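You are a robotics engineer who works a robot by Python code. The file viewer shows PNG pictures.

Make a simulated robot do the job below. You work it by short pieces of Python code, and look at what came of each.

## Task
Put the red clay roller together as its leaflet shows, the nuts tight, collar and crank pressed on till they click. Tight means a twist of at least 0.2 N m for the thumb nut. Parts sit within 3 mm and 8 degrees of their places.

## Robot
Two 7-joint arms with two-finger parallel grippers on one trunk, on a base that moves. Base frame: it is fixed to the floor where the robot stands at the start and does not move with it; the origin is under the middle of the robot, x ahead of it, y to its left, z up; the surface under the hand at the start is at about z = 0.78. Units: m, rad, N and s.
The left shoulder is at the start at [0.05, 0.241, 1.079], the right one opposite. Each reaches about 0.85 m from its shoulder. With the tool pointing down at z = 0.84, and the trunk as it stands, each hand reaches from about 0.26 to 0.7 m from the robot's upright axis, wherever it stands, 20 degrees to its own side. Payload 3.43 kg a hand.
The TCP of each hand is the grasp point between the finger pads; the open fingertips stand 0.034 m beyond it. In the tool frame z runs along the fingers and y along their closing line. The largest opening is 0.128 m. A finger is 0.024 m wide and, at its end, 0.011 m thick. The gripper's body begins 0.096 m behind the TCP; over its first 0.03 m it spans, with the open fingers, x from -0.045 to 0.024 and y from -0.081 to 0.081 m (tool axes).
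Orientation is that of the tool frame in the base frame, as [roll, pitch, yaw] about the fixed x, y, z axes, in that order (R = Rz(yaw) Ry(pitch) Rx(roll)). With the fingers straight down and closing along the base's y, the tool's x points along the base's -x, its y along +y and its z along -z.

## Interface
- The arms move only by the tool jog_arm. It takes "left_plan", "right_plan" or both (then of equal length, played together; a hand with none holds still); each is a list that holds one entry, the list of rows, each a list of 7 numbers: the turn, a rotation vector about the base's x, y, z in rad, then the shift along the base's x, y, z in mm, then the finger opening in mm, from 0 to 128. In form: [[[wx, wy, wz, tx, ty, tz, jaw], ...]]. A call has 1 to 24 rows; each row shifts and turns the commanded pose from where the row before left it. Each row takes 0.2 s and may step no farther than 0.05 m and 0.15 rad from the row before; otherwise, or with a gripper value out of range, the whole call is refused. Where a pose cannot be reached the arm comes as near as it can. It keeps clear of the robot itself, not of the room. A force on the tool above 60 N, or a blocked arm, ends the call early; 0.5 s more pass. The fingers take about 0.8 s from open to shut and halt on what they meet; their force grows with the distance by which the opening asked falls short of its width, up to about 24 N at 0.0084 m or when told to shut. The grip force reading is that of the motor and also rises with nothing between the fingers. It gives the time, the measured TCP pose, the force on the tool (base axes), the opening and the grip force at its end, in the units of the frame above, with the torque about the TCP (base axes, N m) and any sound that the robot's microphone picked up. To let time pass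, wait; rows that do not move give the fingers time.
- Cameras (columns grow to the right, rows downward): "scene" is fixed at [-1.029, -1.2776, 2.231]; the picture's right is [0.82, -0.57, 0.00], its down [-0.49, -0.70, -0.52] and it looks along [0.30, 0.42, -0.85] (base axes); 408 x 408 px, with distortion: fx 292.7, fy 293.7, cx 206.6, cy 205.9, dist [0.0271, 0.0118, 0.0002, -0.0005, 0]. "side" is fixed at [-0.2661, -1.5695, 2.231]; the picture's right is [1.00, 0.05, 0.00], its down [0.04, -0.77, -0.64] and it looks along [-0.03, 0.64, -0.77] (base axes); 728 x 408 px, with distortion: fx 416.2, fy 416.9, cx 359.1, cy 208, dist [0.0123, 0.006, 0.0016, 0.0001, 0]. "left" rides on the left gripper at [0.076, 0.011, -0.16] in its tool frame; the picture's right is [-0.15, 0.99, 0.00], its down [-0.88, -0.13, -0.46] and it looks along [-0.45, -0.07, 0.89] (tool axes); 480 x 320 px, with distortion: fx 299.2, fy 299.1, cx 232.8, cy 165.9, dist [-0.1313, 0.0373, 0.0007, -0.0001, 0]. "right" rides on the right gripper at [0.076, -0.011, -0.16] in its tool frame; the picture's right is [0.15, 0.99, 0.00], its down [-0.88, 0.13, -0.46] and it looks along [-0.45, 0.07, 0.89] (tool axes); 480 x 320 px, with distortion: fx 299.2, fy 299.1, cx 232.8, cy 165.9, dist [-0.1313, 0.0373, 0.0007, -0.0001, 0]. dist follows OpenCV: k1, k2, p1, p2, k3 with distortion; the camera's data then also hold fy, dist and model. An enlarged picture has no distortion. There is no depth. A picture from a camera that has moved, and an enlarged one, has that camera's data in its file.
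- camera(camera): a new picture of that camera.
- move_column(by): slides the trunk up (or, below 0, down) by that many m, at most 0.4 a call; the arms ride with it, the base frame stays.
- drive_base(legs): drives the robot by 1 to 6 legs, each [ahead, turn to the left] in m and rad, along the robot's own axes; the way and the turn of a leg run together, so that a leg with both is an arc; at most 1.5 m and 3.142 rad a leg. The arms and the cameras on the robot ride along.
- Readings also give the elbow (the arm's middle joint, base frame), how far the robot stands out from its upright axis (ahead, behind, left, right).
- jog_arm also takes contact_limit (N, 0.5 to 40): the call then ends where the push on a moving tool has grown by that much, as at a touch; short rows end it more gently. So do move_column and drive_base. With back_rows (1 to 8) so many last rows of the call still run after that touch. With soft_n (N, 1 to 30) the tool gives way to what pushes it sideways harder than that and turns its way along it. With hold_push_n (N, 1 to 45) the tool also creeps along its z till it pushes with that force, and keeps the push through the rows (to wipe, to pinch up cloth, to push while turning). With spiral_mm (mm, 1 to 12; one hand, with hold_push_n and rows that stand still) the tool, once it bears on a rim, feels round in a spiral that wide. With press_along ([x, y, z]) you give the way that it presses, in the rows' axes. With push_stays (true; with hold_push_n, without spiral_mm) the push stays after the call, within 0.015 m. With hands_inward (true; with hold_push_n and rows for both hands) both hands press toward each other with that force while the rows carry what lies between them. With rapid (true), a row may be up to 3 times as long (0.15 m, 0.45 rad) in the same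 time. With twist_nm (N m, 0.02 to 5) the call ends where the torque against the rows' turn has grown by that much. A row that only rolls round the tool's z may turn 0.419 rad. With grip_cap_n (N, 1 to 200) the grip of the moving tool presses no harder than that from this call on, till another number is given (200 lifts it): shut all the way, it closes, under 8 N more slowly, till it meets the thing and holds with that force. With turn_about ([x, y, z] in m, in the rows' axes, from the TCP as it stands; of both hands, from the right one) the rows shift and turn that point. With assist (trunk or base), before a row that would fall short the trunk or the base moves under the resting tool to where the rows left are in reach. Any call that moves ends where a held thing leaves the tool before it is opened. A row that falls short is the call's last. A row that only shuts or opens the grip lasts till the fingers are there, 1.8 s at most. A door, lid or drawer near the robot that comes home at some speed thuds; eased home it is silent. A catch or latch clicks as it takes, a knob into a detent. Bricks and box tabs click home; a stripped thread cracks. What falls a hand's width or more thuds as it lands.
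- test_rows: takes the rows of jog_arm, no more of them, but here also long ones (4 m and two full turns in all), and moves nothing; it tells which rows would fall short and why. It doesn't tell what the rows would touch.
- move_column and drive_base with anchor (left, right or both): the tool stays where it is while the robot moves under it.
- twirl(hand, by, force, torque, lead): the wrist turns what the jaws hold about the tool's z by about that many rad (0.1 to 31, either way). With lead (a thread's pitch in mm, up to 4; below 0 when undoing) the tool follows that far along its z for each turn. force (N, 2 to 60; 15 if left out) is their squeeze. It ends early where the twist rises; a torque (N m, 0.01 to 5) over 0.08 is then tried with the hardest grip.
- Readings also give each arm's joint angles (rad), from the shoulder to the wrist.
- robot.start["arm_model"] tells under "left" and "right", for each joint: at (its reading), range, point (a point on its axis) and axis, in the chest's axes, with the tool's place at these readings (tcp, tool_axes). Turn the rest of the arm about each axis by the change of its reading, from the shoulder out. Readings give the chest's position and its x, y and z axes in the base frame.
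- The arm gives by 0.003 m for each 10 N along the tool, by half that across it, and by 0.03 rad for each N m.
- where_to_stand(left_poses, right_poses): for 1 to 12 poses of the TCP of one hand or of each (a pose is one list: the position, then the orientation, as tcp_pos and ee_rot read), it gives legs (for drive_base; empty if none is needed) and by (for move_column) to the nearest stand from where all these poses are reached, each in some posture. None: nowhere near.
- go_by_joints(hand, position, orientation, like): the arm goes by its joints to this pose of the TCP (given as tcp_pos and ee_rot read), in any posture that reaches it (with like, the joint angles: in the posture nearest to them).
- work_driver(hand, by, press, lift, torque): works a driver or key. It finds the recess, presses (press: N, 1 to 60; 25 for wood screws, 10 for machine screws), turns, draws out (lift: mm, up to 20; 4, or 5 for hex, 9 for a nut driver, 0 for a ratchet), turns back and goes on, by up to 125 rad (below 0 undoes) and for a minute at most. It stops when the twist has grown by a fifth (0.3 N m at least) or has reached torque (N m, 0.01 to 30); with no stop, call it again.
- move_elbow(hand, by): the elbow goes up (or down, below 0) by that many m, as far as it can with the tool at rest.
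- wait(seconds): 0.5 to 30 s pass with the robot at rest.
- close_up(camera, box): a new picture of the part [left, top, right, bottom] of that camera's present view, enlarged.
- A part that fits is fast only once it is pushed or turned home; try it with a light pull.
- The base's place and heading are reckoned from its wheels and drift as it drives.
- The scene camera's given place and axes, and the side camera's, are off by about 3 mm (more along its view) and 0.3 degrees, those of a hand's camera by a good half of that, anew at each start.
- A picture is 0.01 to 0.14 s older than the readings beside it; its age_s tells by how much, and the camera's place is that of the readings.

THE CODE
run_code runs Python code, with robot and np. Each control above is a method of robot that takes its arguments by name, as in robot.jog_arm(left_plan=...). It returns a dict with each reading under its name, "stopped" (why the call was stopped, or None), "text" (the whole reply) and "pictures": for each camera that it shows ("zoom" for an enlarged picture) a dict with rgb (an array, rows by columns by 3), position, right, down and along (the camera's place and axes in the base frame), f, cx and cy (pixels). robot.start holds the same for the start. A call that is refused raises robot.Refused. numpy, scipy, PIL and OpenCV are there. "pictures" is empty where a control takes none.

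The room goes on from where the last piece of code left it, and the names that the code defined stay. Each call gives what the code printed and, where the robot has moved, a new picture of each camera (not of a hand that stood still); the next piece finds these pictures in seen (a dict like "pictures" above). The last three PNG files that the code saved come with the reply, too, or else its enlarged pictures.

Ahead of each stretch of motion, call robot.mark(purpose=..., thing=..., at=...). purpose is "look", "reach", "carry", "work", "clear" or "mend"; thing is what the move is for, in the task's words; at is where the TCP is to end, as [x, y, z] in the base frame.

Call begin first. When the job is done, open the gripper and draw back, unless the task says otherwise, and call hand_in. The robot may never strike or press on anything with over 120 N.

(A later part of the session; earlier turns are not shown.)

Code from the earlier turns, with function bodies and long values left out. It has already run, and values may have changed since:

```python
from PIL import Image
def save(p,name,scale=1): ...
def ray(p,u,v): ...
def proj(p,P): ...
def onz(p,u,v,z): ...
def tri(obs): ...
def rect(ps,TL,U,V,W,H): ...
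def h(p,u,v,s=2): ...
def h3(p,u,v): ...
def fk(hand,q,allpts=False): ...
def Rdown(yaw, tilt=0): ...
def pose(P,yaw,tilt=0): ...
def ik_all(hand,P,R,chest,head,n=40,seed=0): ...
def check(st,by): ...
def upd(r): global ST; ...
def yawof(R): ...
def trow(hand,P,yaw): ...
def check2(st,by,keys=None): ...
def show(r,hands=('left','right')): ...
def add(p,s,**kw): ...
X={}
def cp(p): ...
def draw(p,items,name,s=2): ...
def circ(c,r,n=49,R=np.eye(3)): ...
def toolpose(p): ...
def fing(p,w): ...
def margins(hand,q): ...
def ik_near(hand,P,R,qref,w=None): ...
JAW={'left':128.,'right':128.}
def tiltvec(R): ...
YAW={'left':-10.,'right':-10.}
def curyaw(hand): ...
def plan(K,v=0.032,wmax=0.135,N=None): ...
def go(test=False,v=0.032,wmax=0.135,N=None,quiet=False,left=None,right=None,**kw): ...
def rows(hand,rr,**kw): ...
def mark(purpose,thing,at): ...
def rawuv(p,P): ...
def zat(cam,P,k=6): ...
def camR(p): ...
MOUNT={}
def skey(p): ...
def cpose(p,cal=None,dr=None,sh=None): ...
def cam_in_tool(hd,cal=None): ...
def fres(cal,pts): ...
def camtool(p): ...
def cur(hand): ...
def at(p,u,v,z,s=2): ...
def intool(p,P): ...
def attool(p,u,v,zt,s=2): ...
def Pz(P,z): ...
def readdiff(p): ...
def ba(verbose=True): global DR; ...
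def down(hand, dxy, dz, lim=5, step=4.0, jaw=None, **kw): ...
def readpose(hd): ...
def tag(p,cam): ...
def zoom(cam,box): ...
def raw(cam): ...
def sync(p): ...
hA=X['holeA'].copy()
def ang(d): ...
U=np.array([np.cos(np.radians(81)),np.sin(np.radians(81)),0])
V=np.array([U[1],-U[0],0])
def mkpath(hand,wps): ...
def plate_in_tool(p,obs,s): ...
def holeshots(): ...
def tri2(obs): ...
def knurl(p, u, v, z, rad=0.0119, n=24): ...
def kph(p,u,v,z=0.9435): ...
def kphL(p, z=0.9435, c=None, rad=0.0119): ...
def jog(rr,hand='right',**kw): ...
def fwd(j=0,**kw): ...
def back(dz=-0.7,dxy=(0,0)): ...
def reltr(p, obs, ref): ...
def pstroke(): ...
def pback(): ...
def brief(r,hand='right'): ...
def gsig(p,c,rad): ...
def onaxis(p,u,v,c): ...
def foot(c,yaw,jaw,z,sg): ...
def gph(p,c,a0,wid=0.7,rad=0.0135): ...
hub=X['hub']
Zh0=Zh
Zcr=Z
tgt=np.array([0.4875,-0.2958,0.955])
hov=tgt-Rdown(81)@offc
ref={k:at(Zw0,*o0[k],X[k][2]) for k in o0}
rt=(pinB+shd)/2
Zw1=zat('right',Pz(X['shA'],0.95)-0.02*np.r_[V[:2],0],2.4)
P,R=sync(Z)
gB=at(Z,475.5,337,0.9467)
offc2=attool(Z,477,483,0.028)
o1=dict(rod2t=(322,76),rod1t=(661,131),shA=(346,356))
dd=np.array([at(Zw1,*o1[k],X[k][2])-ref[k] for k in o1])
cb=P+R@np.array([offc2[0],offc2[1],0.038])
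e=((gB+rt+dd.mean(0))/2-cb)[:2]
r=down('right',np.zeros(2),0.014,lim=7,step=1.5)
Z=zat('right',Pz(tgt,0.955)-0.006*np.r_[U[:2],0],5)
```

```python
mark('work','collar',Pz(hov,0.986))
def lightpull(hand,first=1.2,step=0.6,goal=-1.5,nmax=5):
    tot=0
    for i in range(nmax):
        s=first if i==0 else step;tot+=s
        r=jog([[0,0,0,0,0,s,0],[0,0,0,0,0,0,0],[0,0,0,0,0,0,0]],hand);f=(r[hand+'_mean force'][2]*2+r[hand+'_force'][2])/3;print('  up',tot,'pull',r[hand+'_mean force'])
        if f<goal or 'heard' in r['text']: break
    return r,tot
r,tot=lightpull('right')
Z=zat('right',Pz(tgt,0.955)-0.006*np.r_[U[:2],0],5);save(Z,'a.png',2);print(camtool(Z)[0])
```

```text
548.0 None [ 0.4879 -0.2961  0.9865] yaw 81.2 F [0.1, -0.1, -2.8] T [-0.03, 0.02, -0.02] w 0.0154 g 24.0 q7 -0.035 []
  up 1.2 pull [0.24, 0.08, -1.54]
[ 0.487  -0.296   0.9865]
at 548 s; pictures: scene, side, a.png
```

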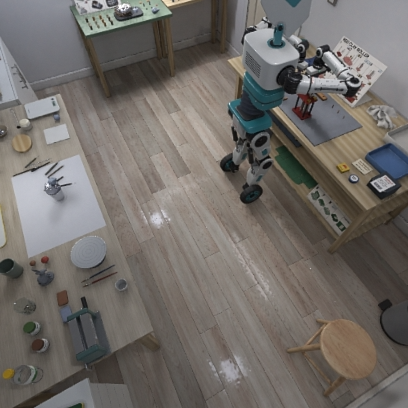

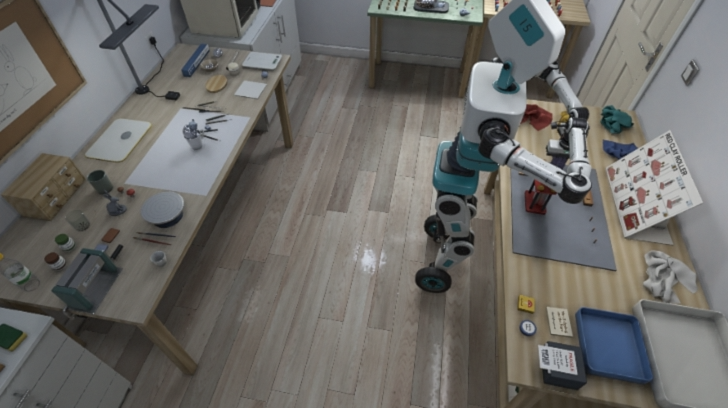

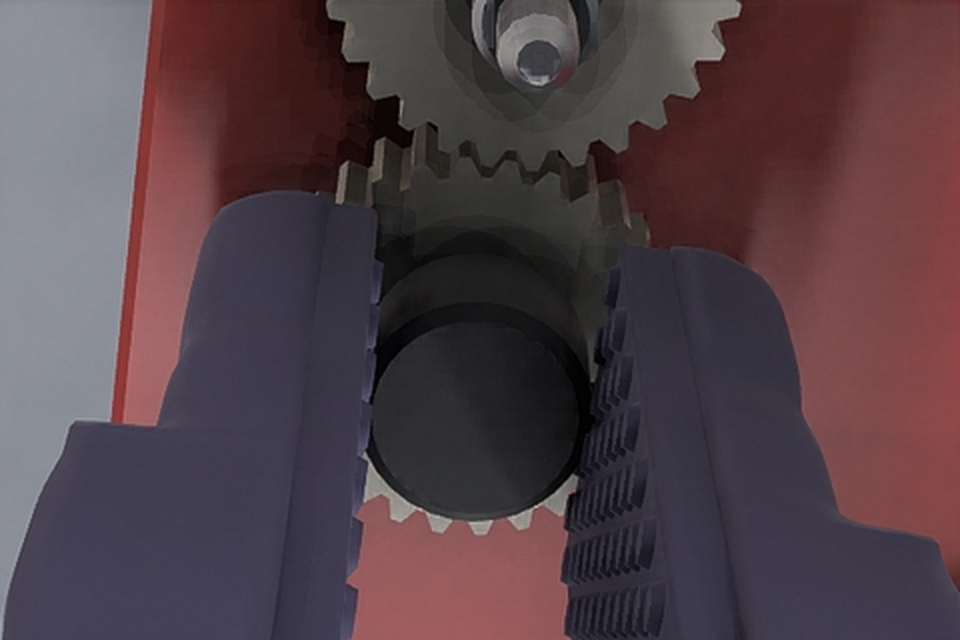

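```python
t_,M_=MOUNT['right']
def pix(P,yaw,Q,cam='right'):
    t_,M_=MOUNT[cam];R=Rdown(yaw);o=P+R@t_;C=R@M_;d=C.T@(Q-o);return np.round([232.8+299*d[0]/d[2],165.9+299*d[1]/d[2],np.linalg.norm(d)*1000])
for Pq,yw in(([0.49,-0.58,1.10],20),([0.49,-0.58,1.10],30),([0.51,-0.58,1.12],30),([0.53,-0.58,1.12],40)):
    print(Pq,yw,[pix(np.array(Pq),yw,Q) for Q in(X['shA'],X['shB'],X['shA']-0.06*np.r_[U[:2],0]+[0,0,0.03])])
P,R=sync(Z);YAW['right']=81
park=np.array([0.50,-0.585,1.11])
mark('clear','collar',park)
r=jog([[0,0,0,0,0,-1.2,0],[0,0,0,0,0,0,27],[0,0,0,0,0,0,27]])
Zb=zat('right',Pz(tgt,0.955)-0.006*np.r_[U[:2],0],5);save(Zb,'c.png',2);P,R=sync(Zb)
wp=[(P+[0,0,0.04],81,28),(np.array([0.49,-0.38,1.07]),62,34),(park,25,40)]
if go(right=wp,test=True): go(right=wp)
ZR=zat('right',Pz(hA,0.95),5);save(ZR,'a.png',2)
```

```text
[0.49, -0.58, 1.1] 20 [array([430., 200., 415.]), array([437., 205., 447.]), array([411., 186., 352.])]
[0.49, -0.58, 1.1] 30 [array([401., 226., 422.]), array([406., 232., 454.]), array([387., 211., 358.])]
[0.51, -0.58, 1.12] 30 [array([406., 206., 434.]), array([411., 212., 465.]), array([394., 188., 371.])]
[0.53, -0.58, 1.12] 40 [array([392., 220., 439.]), array([394., 228., 471.]), array([387., 200., 377.])]
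548.9 None [ 0.4872 -0.2961  0.9863] yaw 80.6 F [0.0, -0.2, 0.7] T [-0.02, 0.01, 0.01] w 0.0271 g 0.1 q7 -0.03 []
13 rows: every row is in reach
t 551.9 stopped None
right [ 0.501  -0.5865  1.1086] yaw 25.19 z [-0.0034  0.0002 -1.    ] F [0.2, 0.6, 0.0] T [0.03, 0.02, 0.0] w 0.0394 g 0.1 q [1.742, 1.21, -1.318, 1.798, 1.735, -1.962, 0.012]
  > right joints allow a turn about the tool's z of: [2.967, -2.967]
at 552 s; pictures: scene, right, side, c.png, a.png
```

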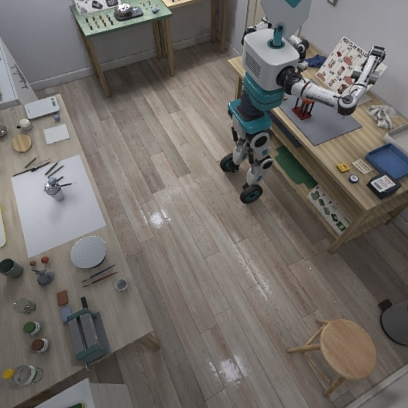

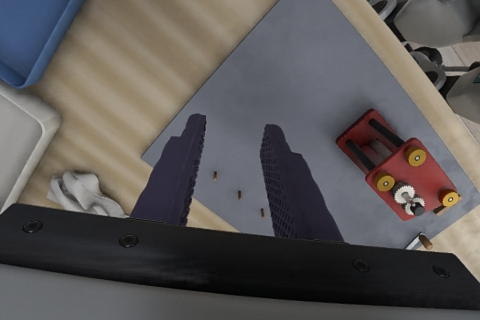

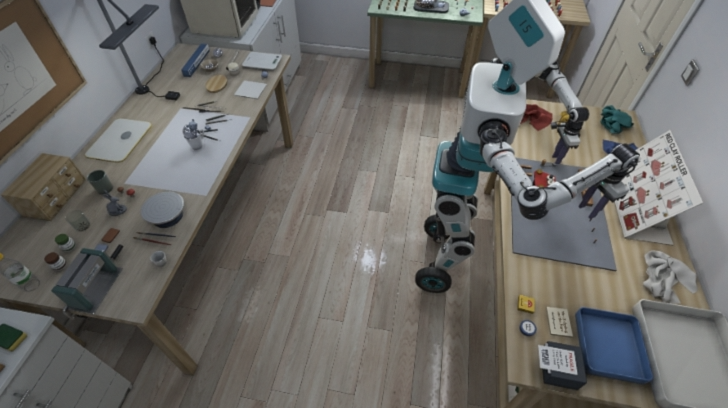

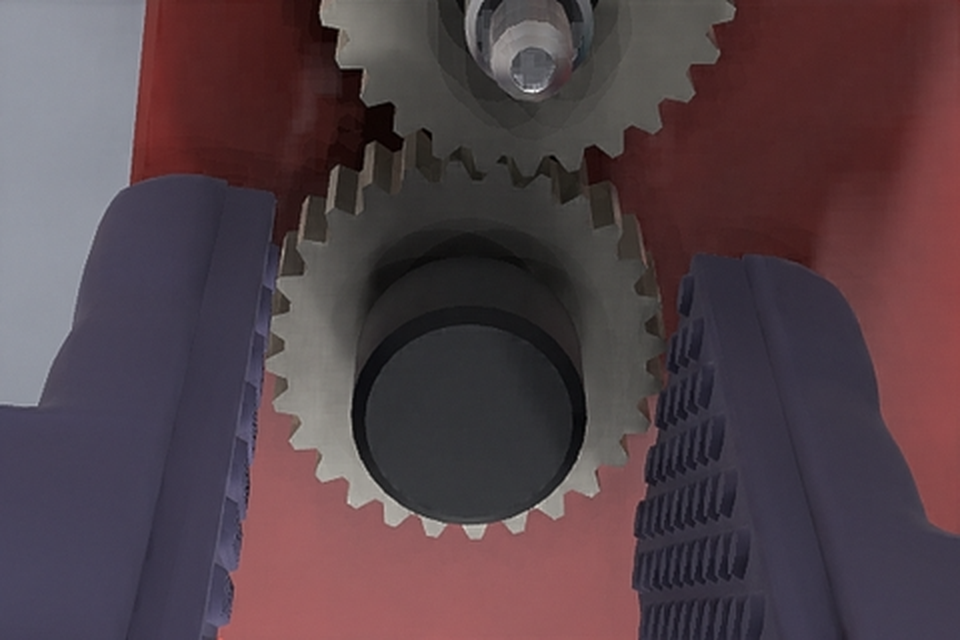

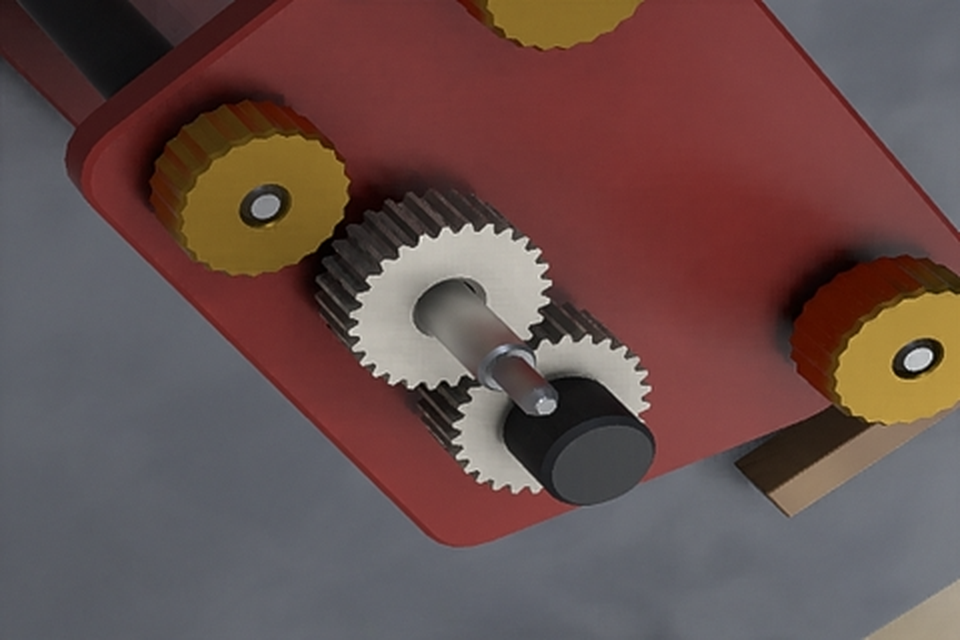

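```python
Zh=zat('left',hub,6);P,R=sync(Zh)
c=at(Zh0,485,338,0.8017);kn=at(Zcr,441,106,0.829);print(c,kn,np.degrees(np.arctan2(*(kn-c)[1::-1])),np.linalg.norm((kn-c)[:2]))
print('OD',np.linalg.norm(at(Zh0,346,335,0.8007)-at(Zh0,625,333,0.8007)))
P0,R0=camtool(Zh0);e=(c-(P0+R0[:,2]*0.056))[:2];print(e,P0,P,R0[:,2])
w=np.cross(R0[:,2],[0,0,-1])*0.7
e=(e-np.cross(w,R0[:,2]*0.056)[:2])*0.8;dz=P[2]-0.8262
mark('reach','crank',Pz(c,0.826))
r=jog([[*(w*0.5),e[0]*500,e[1]*500,-dz*400,30],[*(w*0.5),e[0]*500,e[1]*500,-dz*370,29],[0,0,0,0,0,-dz*160,28],[0,0,0,0,0,-dz*70,28]],'left')
Z=zat('left',hub,6);P,R=sync(Z);save(Z,'a.png',2);print(P,intool(Z,c),R[:,2])
```

```text
[ 0.612  -0.0569  0.8017] [ 0.5539 -0.0627  0.829 ] -174.22944832552818 0.058359241455716616
OD 0.017991280597878637
[0.0022 0.0002] [ 0.6101 -0.057   0.858 ] [ 0.6099 -0.057   0.8582] [-0.0047 -0.0008 -1.    ]
553.2 None [ 0.6113 -0.0558  0.8264] yaw 6.0 F [0.3, -0.2, 0.1] T [-0.01, 0.04, 0.0] w 0.0283 g 0.1 q7 -1.721 []
[ 0.6119 -0.056   0.8269] [-0.0001 -0.0008  0.0252] [-0.0025 -0.0029 -1.    ]
at 553 s; pictures: scene, left, side, a.png
```

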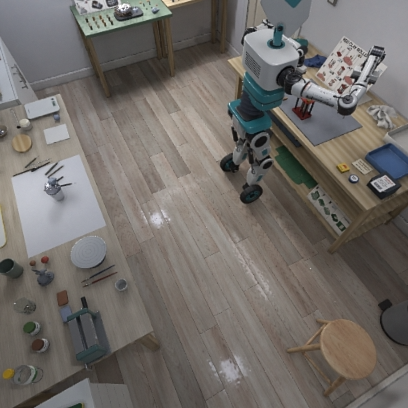

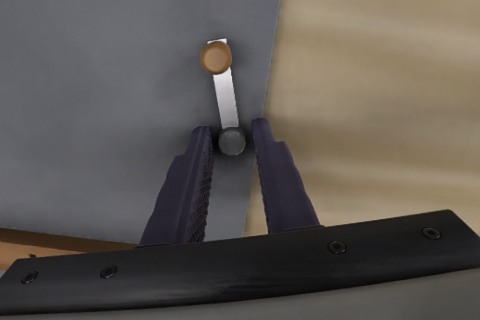

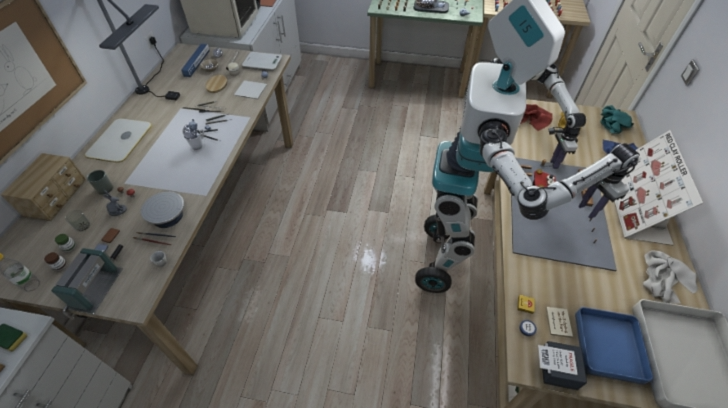

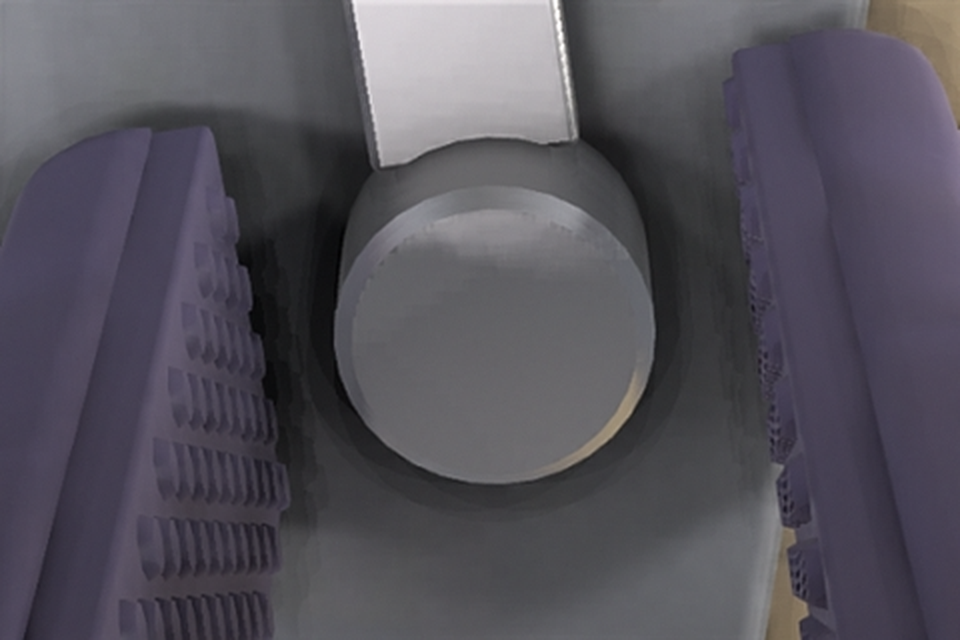

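```python
r=jog([[0,0,0,0,0,0,0]],'left')
Zg=zat('left',hub*0.55+X['knob']*0.45,2.2);P,R=sync(Zg);save(Zg,'c.png',2);print(P);Pg=P.copy();Rg=R.copy()
YAW['left']=yawof(R);JAW['left']=0
tgt=np.array([0.483,-0.3243,0.9707])
mark('carry','crank',Pz(tgt,1.0))
wp=[(P+[0,0,0.06],7,0),(np.array([0.585,-0.11,0.99]),30,0),(np.array([0.515,-0.26,1.055]),68,0),(Pz(tgt,1.05),81,0)]
if go(left=wp,test=True):
    go(left=wp,v=0.026)
    jog([[0,0,0,0,0,-10,0],[0,0,0,0,0,-7,0],[0,0,0,0,0,-4,0]],'left')
P,R=camtool(raw('left'))
Z=zat('left',P+R@Rg.T@(hub*0.55+X['knob']*0.45-Pg),2.2);save(Z,'a.png',2);print(camtool(Z)[0])
ZR=zat('right',Pz(tgt,0.98)-0.015*np.r_[U[:2],0],5);save(ZR,'b.png',2)
```

```text
554.0 None [ 0.6114 -0.0558  0.8265] yaw 6.0 F [0.9, 0.5, 1.1] T [0.03, 0.03, 0.01] w 0.0172 g 24.1 q7 -1.721 []
[ 0.6119 -0.056   0.827 ]
16 rows: every row is in reach
t 558.3 stopped None
left [ 0.4828 -0.3242  1.0495] yaw 80.99 z [-0.008  -0.0018 -1.    ] F [-0.2, -0.4, -0.6] T [0.02, 0.02, 0.01] w 0.0172 g 24.2 q [1.693, -0.152, -1.422, 1.482, -1.456, 1.705, 0.098]
  > left joints allow a turn about the tool's z of: [2.967, -2.967]
559.2 None [ 0.4828 -0.3255  1.028 ] yaw 80.8 F [0.5, -0.1, -0.6] T [0.01, 0.01, 0.01] w 0.0172 g 24.1 q7 0.098 []
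[ 0.4826 -0.3259  1.0278]
at 559 s; pictures: scene, left, side, c.png, a.png, b.png
```

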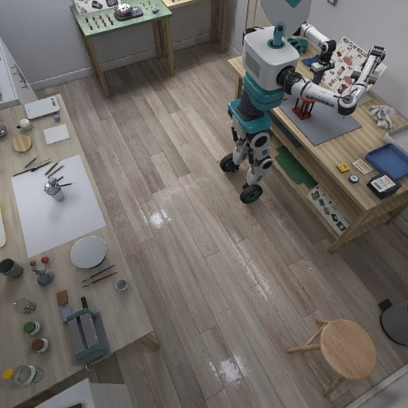

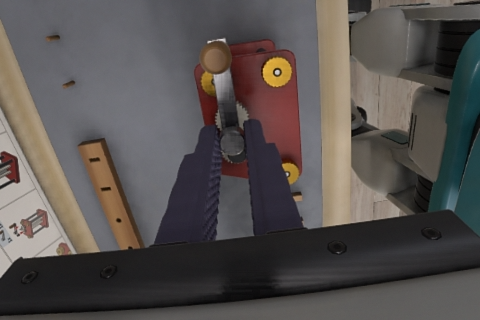

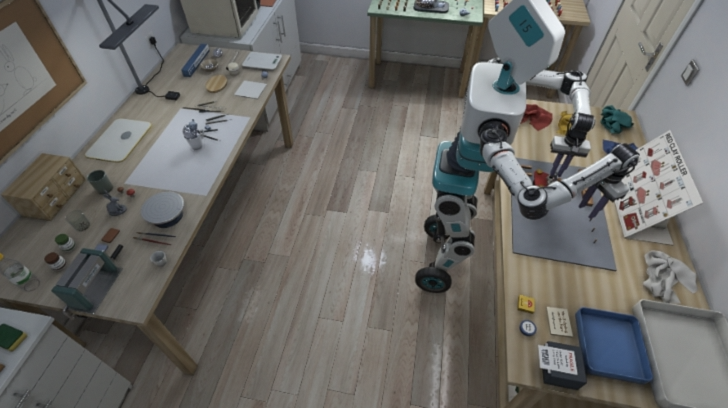

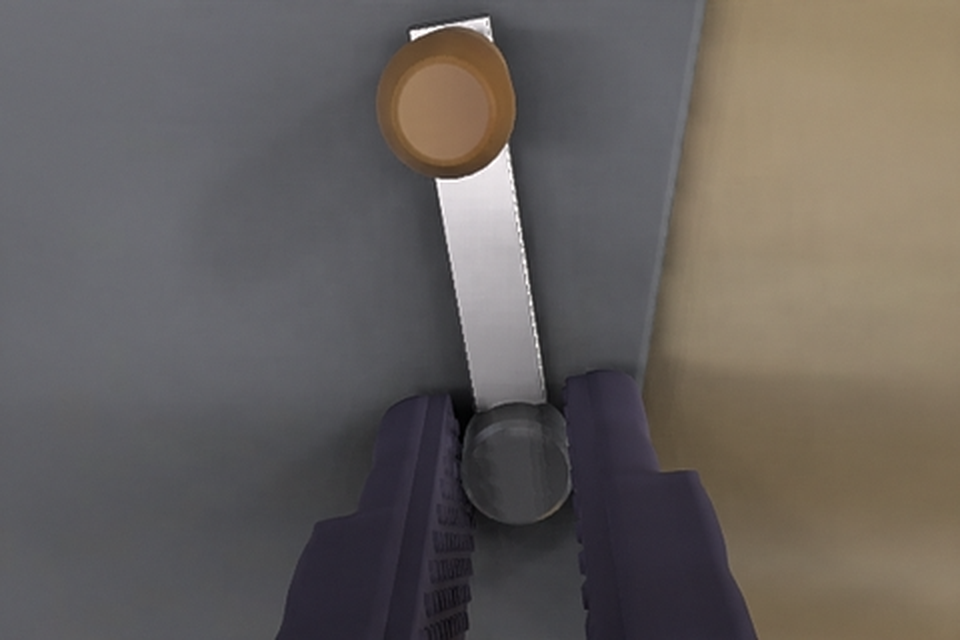

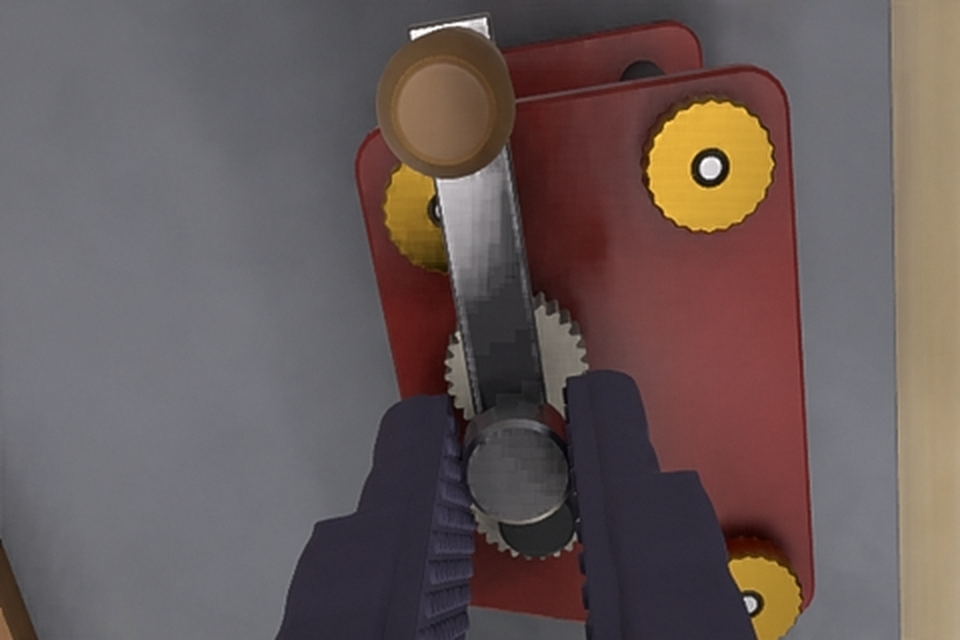

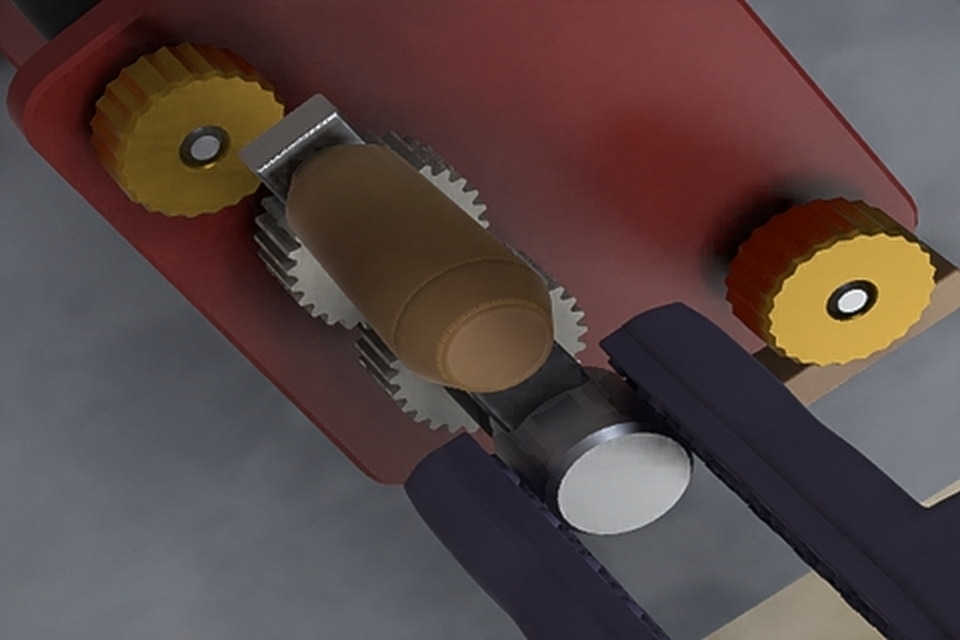

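```python
P,R=sync(Z)
Zhub=zat('left',P+R[:,2]*0.04+R[:,0]*0.004,4.5);save(Zhub,'a.png',2)
vA=at(Zw1,346,356,0.9707)-at(Zw1,661,131,0.9442);print(vA, X['shA']-X['rod1t'])
r1=at(Z,710,168,0.9442);r3=at(Z,750,604,0.944);print(r1-X['rod1t'],r3-X['rod3t'])
print('pin by rod1',r1+vA,'gear centre',at(Z,516.5,370,0.9467))
offh=attool(Z,517.5,473,0.0252);print(offh,P+R@np.array([offh[0],offh[1],0.037]),R[:,2])
print('hub top by two cameras',tri2([(Z,517.5,473),(ZR,624,484)]),intool(Z,tri2([(Z,517.5,473),(ZR,624,484)])),'knob',tri2([(Z,443,107),(ZR,495,347)]))
```

```text
[0.0465 0.0262 0.0265] [0.0467 0.0256 0.0266]
[0.     0.0007 0.    ] [-0.001  0.001  0.   ]
pin by rod1 [ 0.4834 -0.3241  0.9707] gear centre [ 0.4829 -0.3247  0.9467]
[ 0.0001 -0.0001  0.0252] [ 0.4825 -0.3259  0.9908] [-0.0054  0.0005 -1.    ]
hub top by two cameras [ 0.4827 -0.3272  1.0057] [ 0.0013 -0.0004  0.0221] knob [ 0.4738 -0.3843  1.0319]
at 559 s; pictures: a.png
```

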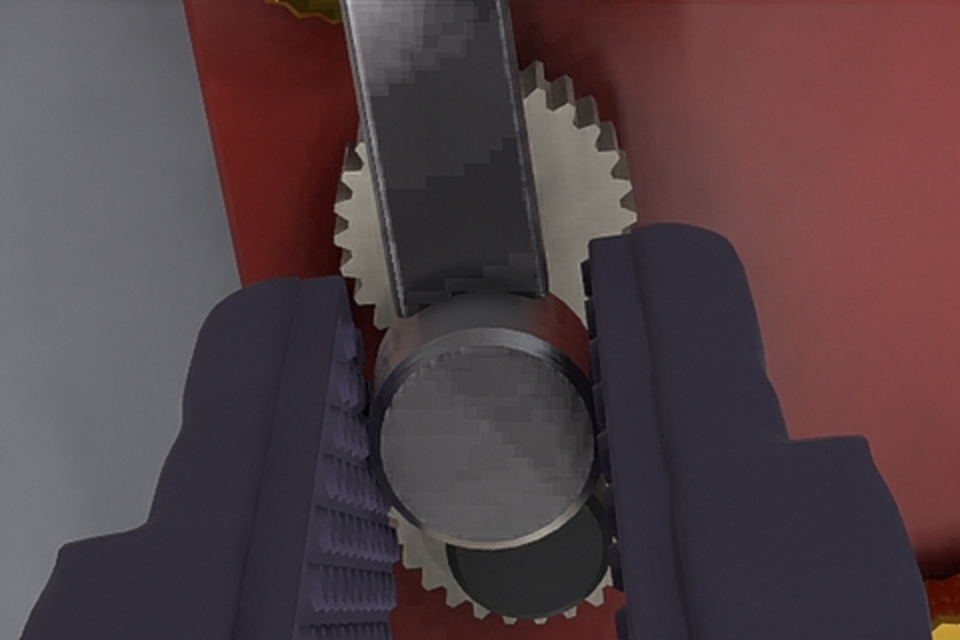

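```python
gA=at(Zhub,485.5,221,0.9467);offh=attool(Zhub,486,442,0.0252);print(gA,offh)
pinA=(Pz(gA,0.9707)+r1+vA)/2;refL=dict(rod1t=r1,rod3t=r3)
hb=P+R@np.array([offh[0],offh[1],0.0372]);print(pinA,hb,pinA-hb)
Rcr=R@Rg.T;print('crank axis tilt',Rcr[:,2])
w=np.cross(Rcr[:,2],[0,0,1])*0.6
e=(pinA-hb-np.cross(w,R[:,2]*0.037))[:2]*0.7
r=jog([[*(w*0.5),e[0]*500,e[1]*500,-6,0],[*(w*0.5),e[0]*500,e[1]*500,-5.5,0],[0,0,0,0,0,-3,0],[0,0,0,0,0,-1.5,0]],'left')
P,R=camtool(raw('left'))
Z=zat('left',P+R@Rg.T@(hub*0.65+X['knob']*0.35-Pg)+R[:,1]*0.01,2.0);save(Z,'a.png',2);print(camtool(Z)[0])
Zhub=zat('left',P+R[:,2]*0.04+R[:,0]*0.004,4.5);save(Zhub,'b.png',2)
```

```text
[ 0.4827 -0.3249  0.9467] [ 0.     -0.0001  0.0252]
[ 0.483  -0.3245  0.9707] [ 0.4825 -0.3259  0.9906] [ 0.0005  0.0014 -0.0199]
crank axis tilt [ 0.0076 -0.0038  1.    ]
560.5 None [ 0.4842 -0.3245  1.0117] yaw 80.9 F [0.4, 0.8, -0.2] T [0.04, -0.02, -0.03] w 0.0172 g 24.0 q7 0.099 []
[ 0.4844 -0.3251  1.0122]
at 560 s; pictures: scene, left, side, a.png, b.png
```

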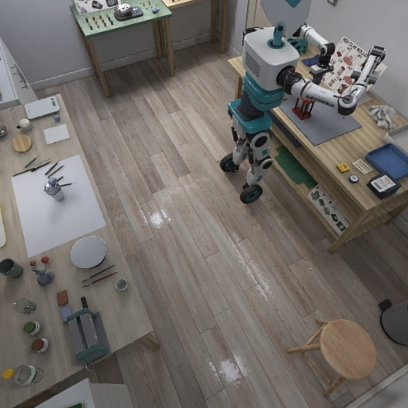

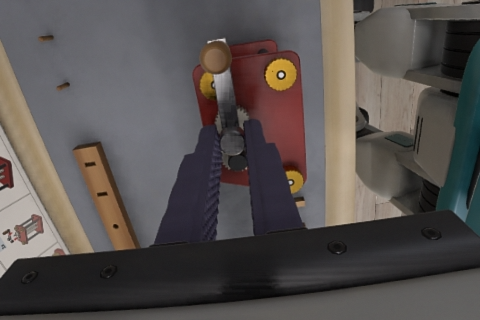

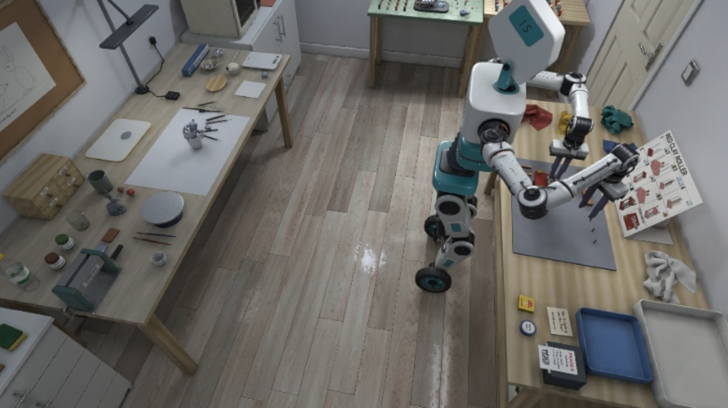

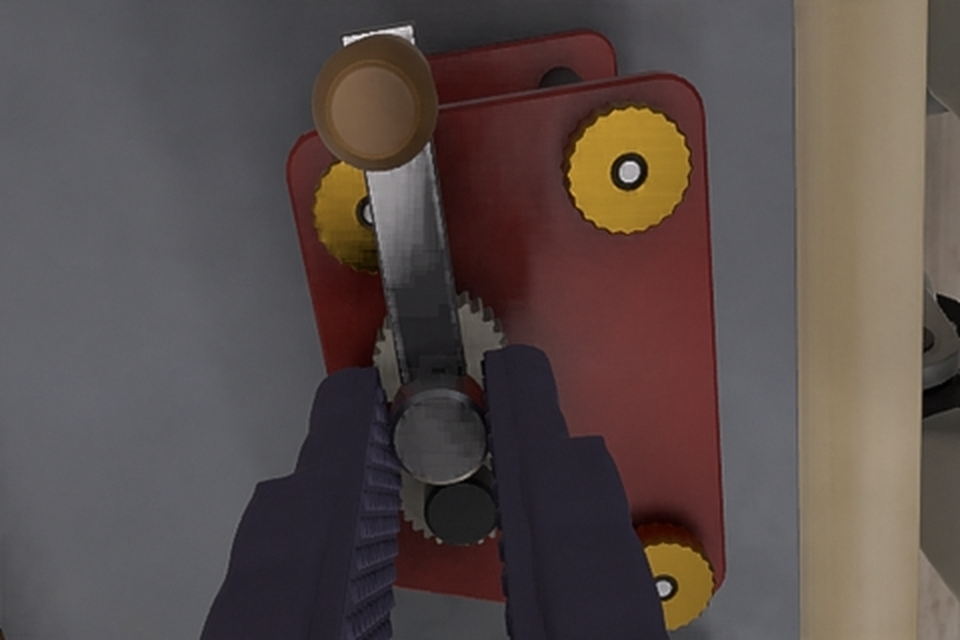

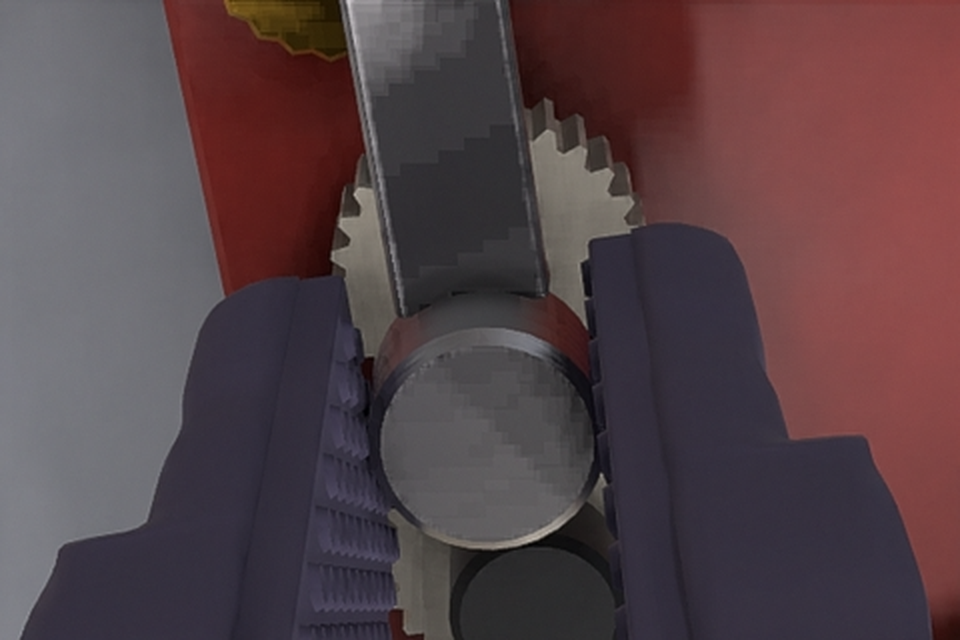

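```python
P,R=sync(Z)
o1=dict(rod1t=(630,171),rod3t=(663,587))
dd=np.array([at(Z,*o1[k],refL[k][2])-refL[k] for k in o1]);print(dd)
p1=pinA+dd.mean(0);hb=P+R@np.array([offh[0],offh[1],0.0372]);e=(p1-hb)[:2];print(p1,hb,e)
r=jog([[0,0,0,e[0]*700,e[1]*700,-1.5,0]],'left');P2,R2=camtool(raw('left'));print(P2,P2+R2@np.array([offh[0],offh[1],0.0372])-p1)
e2=(p1-(P2+R2@np.array([offh[0],offh[1],0.0372])))[:2]
r=down('left',e2*0.3,0.015,lim=7,step=1.5)
P,R=camtool(raw('left'))
Z=zat('left',P+R@Rg.T@(hub*0.65+X['knob']*0.35-Pg)+R[:,1]*0.01,2.0);save(Z,'a.png',2)
ZR=zat('right',Pz(tgt,0.97)-0.015*np.r_[U[:2],0],5);save(ZR,'b.png',2)
```

```text
[[0.001  0.0001 0.    ]
 [0.0016 0.0001 0.    ]]
[ 0.4843 -0.3244  0.9707] [ 0.4844 -0.3251  0.975 ] [-0.0001  0.0007]
561.0 None [ 0.4832 -0.3243  1.0103] yaw 80.9 F [-0.5, -0.2, -1.3] T [0.01, 0.01, 0.02] w 0.0172 g 23.7 q7 0.103 []
[ 0.4838 -0.3234  1.0101] [-0.0006  0.0009  0.0022]
t 563.7 stopped stopped in row 10 (left hand): the force on the tool changed by as much as was asked; the commanded pose now lies on the row's line, as far along as the tool got
left [ 0.4828 -0.325   1.0003] yaw 81.05 z [-0.0012 -0.0039 -1.    ] F [0.1, 0.3, 0.9] T [-0.01, -0.03, 0.01] w 0.0172 g 24.5 q [1.616, -0.141, -1.506, 1.517, -1.529, 1.628, 0.105]
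  > left joints allow a turn about the tool's z of: [2.967, -2.967]
  > heard: snap
  > stopped in row 10 (left hand): the force on the tool changed by as much as was asked; the commanded pose now lies on the row's line, as far along as the tool got
cam pose [ 0.4835 -0.3248  1.0002]
at 564 s; pictures: scene, left, side, a.png, b.png
```

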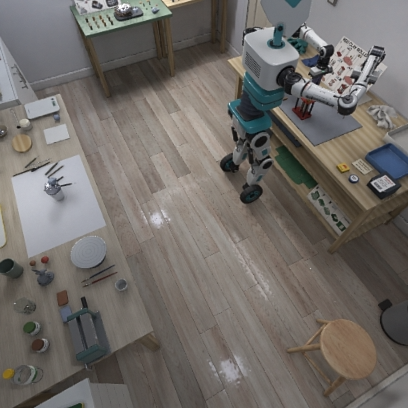

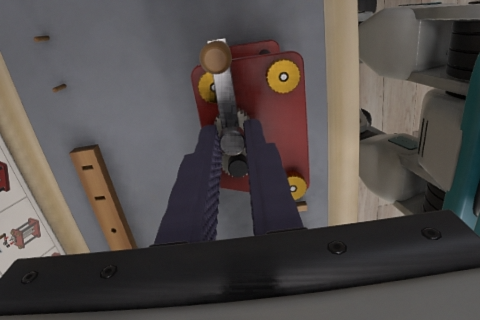

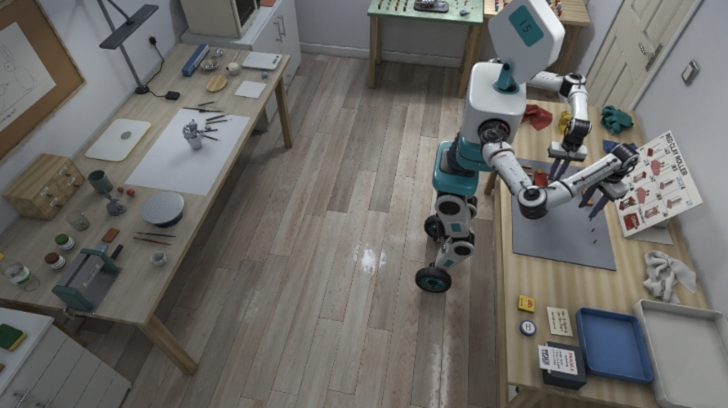

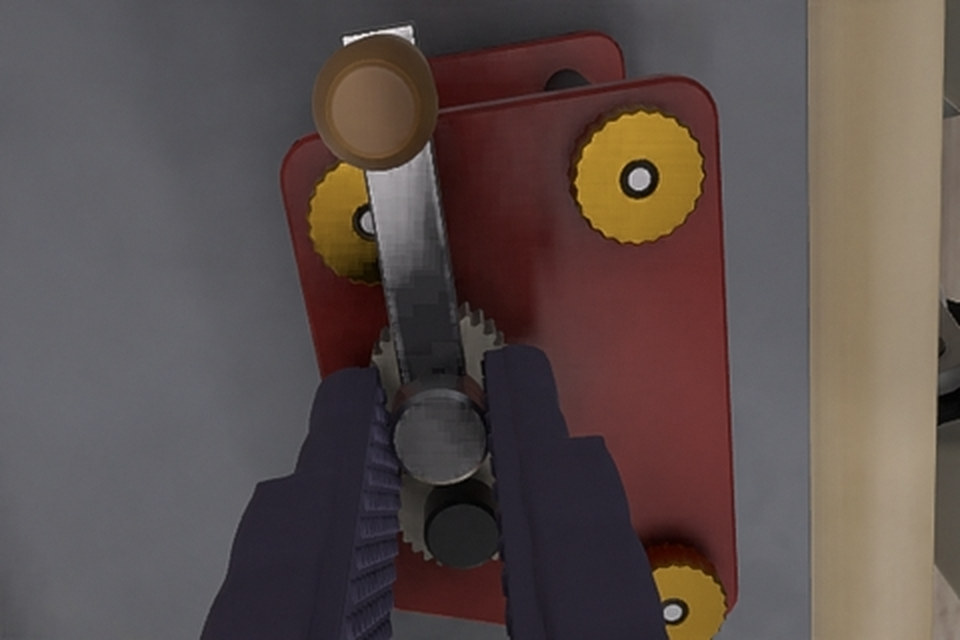

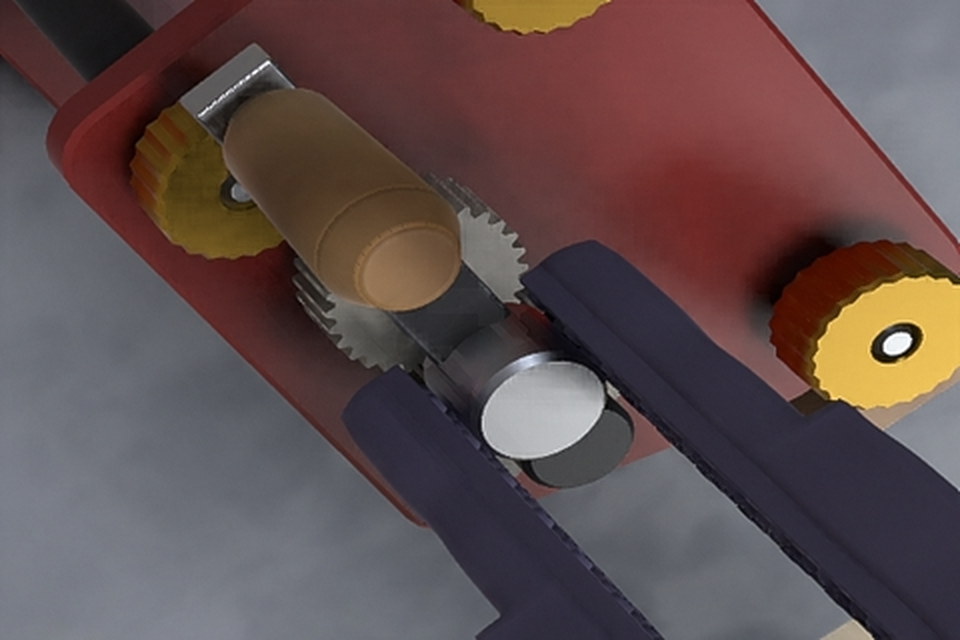

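```python
mark('work','crank',Pz(tgt,1.0))
r,tot=lightpull('left',first=1.1,step=0.5,goal=-1.7,nmax=4)
print(camtool(raw('left'))[0])
```

```text
564.4 None [ 0.4818 -0.3249  1.0003] yaw 81.1 F [1.9, 1.6, -3.4] T [0.04, -0.1, 0.03] w 0.0172 g 23.5 q7 0.108 []
  up 1.1 pull [1.23, 0.45, -2.23]
[ 0.4821 -0.3246  1.0004]
at 564 s; pictures: scene, side
```

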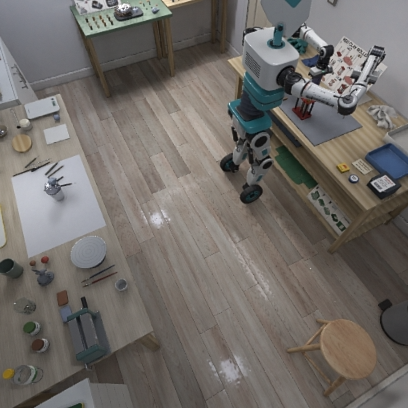

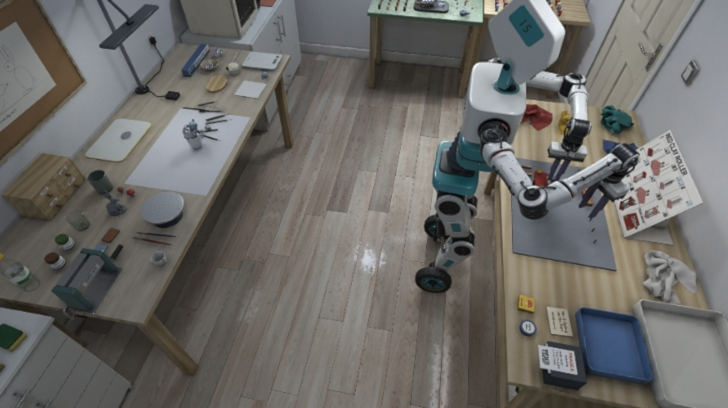

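```python
parkL=np.array([0.475,-0.05,1.12])
mark('clear','crank',parkL)
r=jog([[0,0,0,0.5,0,-1.1,0],[0,0,0,0,0,0,32],[0,0,0,0,0,0,32]],'left')
P,R=camtool(raw('left'))
Zf=zat('left',P+R@Rg.T@(hub*0.65+X['knob']*0.35-Pg)+R[:,1]*0.01,2.0);save(Zf,'c.png',2);P,R=sync(Zf);YAW['left']=yawof(R)
wp=[(P+[0,0.002,0.05],81,36),(np.array([0.485,-0.24,1.10]),50,44),(parkL,-20,50)]
if go(left=wp,test=True): go(left=wp)
ZL=zat('left',Pz(hA,0.93),2.6);save(ZL,'a.png',2)
ZR=zat('right',Pz(hA,0.92),2.8);save(ZR,'b.png',2)
```

```text
565.5 None [ 0.4816 -0.3253  1.0008] yaw 81.1 F [0.1, -0.3, -0.8] T [0.03, 0.02, 0.0] w 0.0324 g 0.1 q7 0.108 []
17 rows: every row is in reach
t 569.4 stopped None
left [ 0.4759 -0.0472  1.1178] yaw -20.09 z [ 0.0037  0.0014 -1.    ] F [0.1, 0.0, -0.1] T [0.01, 0.02, 0.02] w 0.0493 g 0.0 q [1.881, 0.752, -1.306, 2.246, -1.087, 1.787, -1.74]
  > left joints allow a turn about the tool's z of: [1.222, -5.411]
at 569 s; pictures: scene, left, side, c.png, a.png, b.png
```

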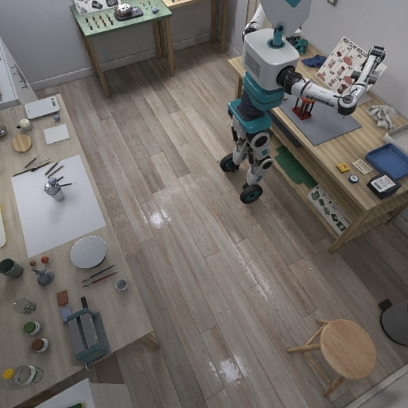

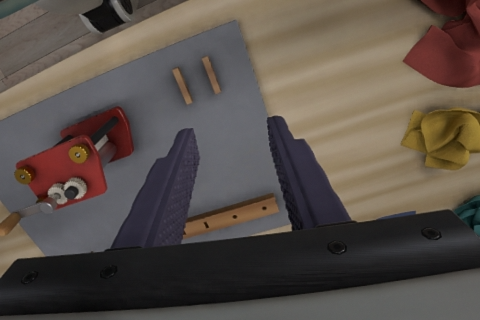

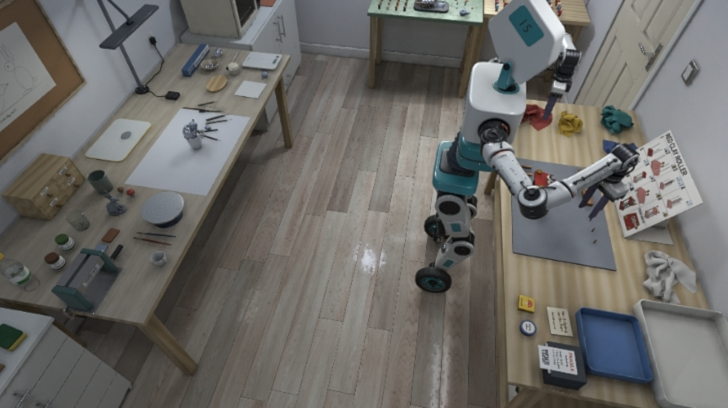

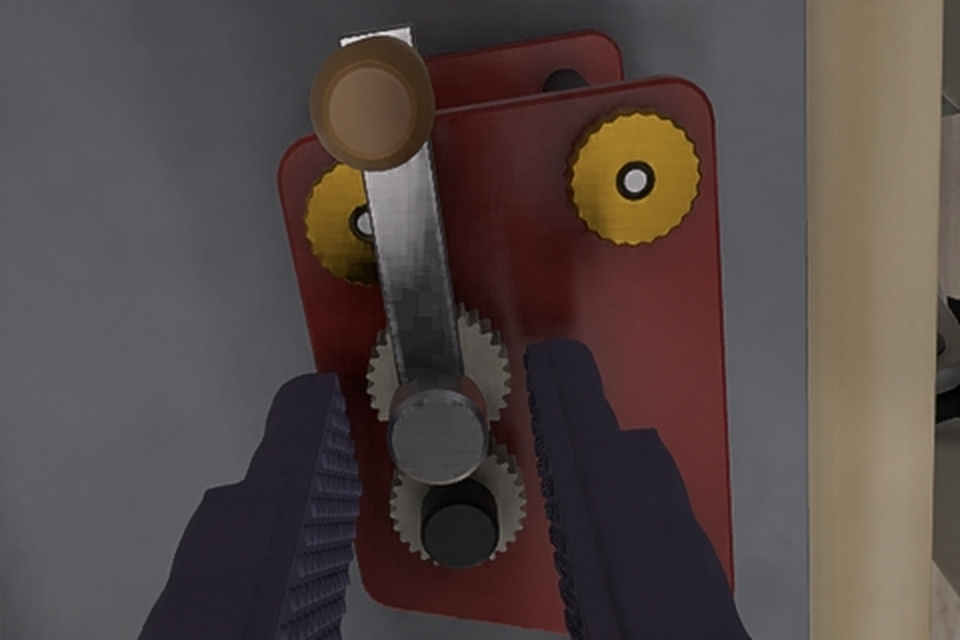

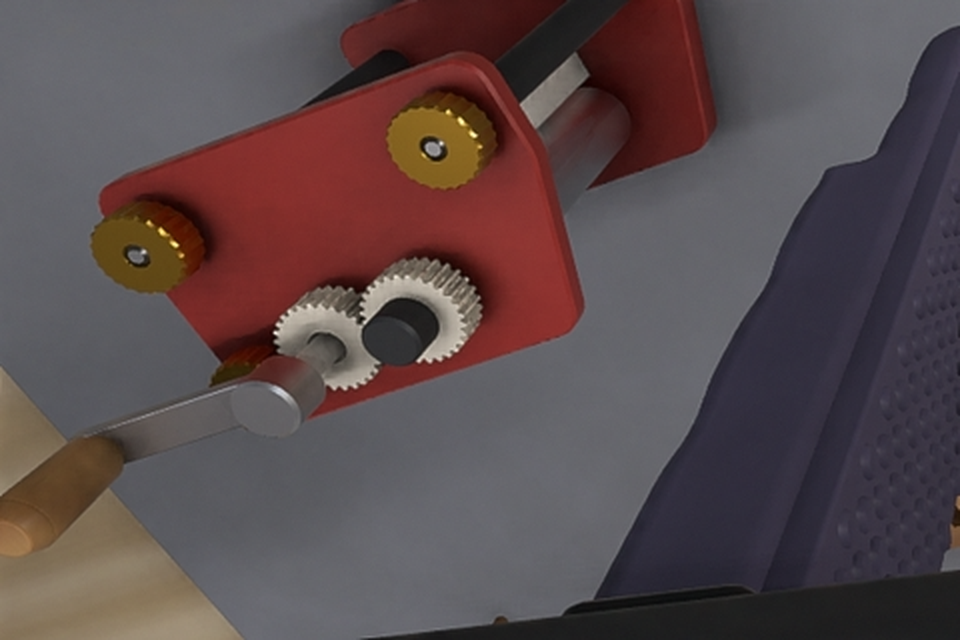

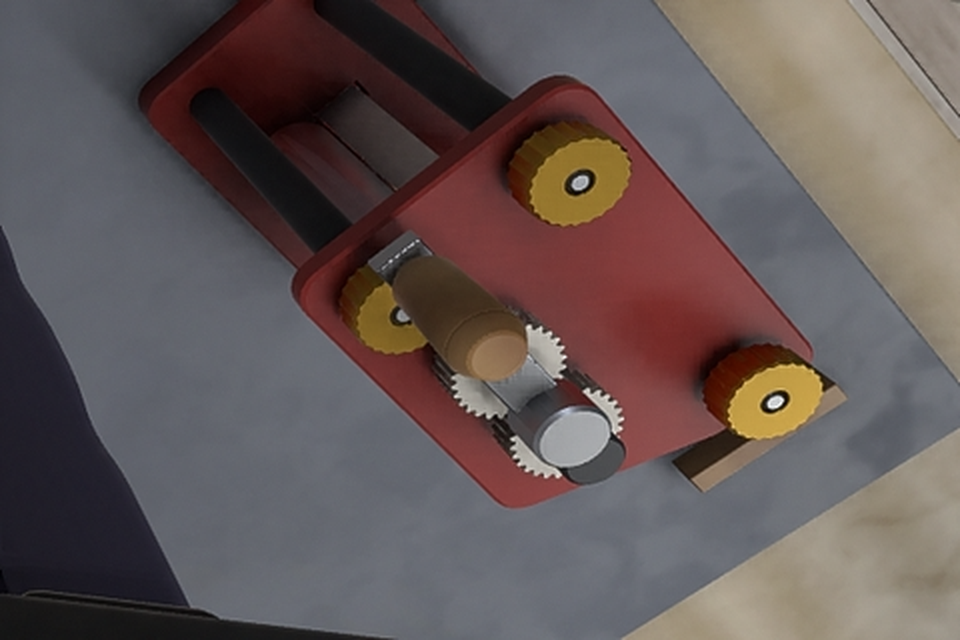

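```python
pts=dict(nut1=((138,256),(580,183)),nut2=((433,148),(775,401)),hub=((265,409),(574,437)),collar=((391,343),(594,455)),knob=((14,538),(497,355)))
T={k:tri2([(ZL,*a),(ZR,*b)]) for k,(a,b) in pts.items()}
for k,v in T.items(): print(k,np.round(v,4))
d=T['knob']-T['hub'];b=T['hub']-T['collar']
print('crank dir',np.degrees(np.arctan2(d[1],d[0])),'shaft line',np.degrees(np.arctan2(b[1],b[0])),'knob over hub',d[2],'(on the mat 0.0275)')
S0=np.asarray(robot.start['pictures']['side']['rgb']).astype('uint8');S1=np.asarray(robot.camera(camera='side')['pictures']['side']['rgb']).astype('uint8')
im=np.hstack([S0[80:408,470:728],S1[80:408,470:728]]);Image.fromarray(im).resize((im.shape[1]*2,im.shape[0]*2),Image.LANCZOS).save('a.png')
r=robot.wait(seconds=1.0);brief(r,'left');brief(r,'right')
ZL2=zat('left',Pz(hA,0.93),2.6);save(ZL2,'b.png',2)
```

```text
nut1 [ 0.4379 -0.3496  0.9446]
nut2 [ 0.4517 -0.257   0.9446]
hub [ 0.4838 -0.3242  0.976 ]
collar [ 0.4879 -0.2969  0.9583]
knob [ 0.4754 -0.3814  1.0021]
crank dir -98.28473332657082 shaft line -98.69522955725837 knob over hub 0.02602847685647569 (on the mat 0.0275)
570.4 None [ 0.476  -0.0471  1.1179] yaw -20.0 F [0.1, -0.3, 0.9] T [-0.04, -0.01, 0.04] w 0.0493 g 0.1 q7 -1.738 []
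570.4 None [ 0.5013 -0.5857  1.1084] yaw 25.3 F [-0.1, 0.4, 0.0] T [0.02, -0.02, -0.03] w 0.0394 g 0.1 q7 0.014 []
at 570 s; pictures: scene, side, a.png, b.png
```

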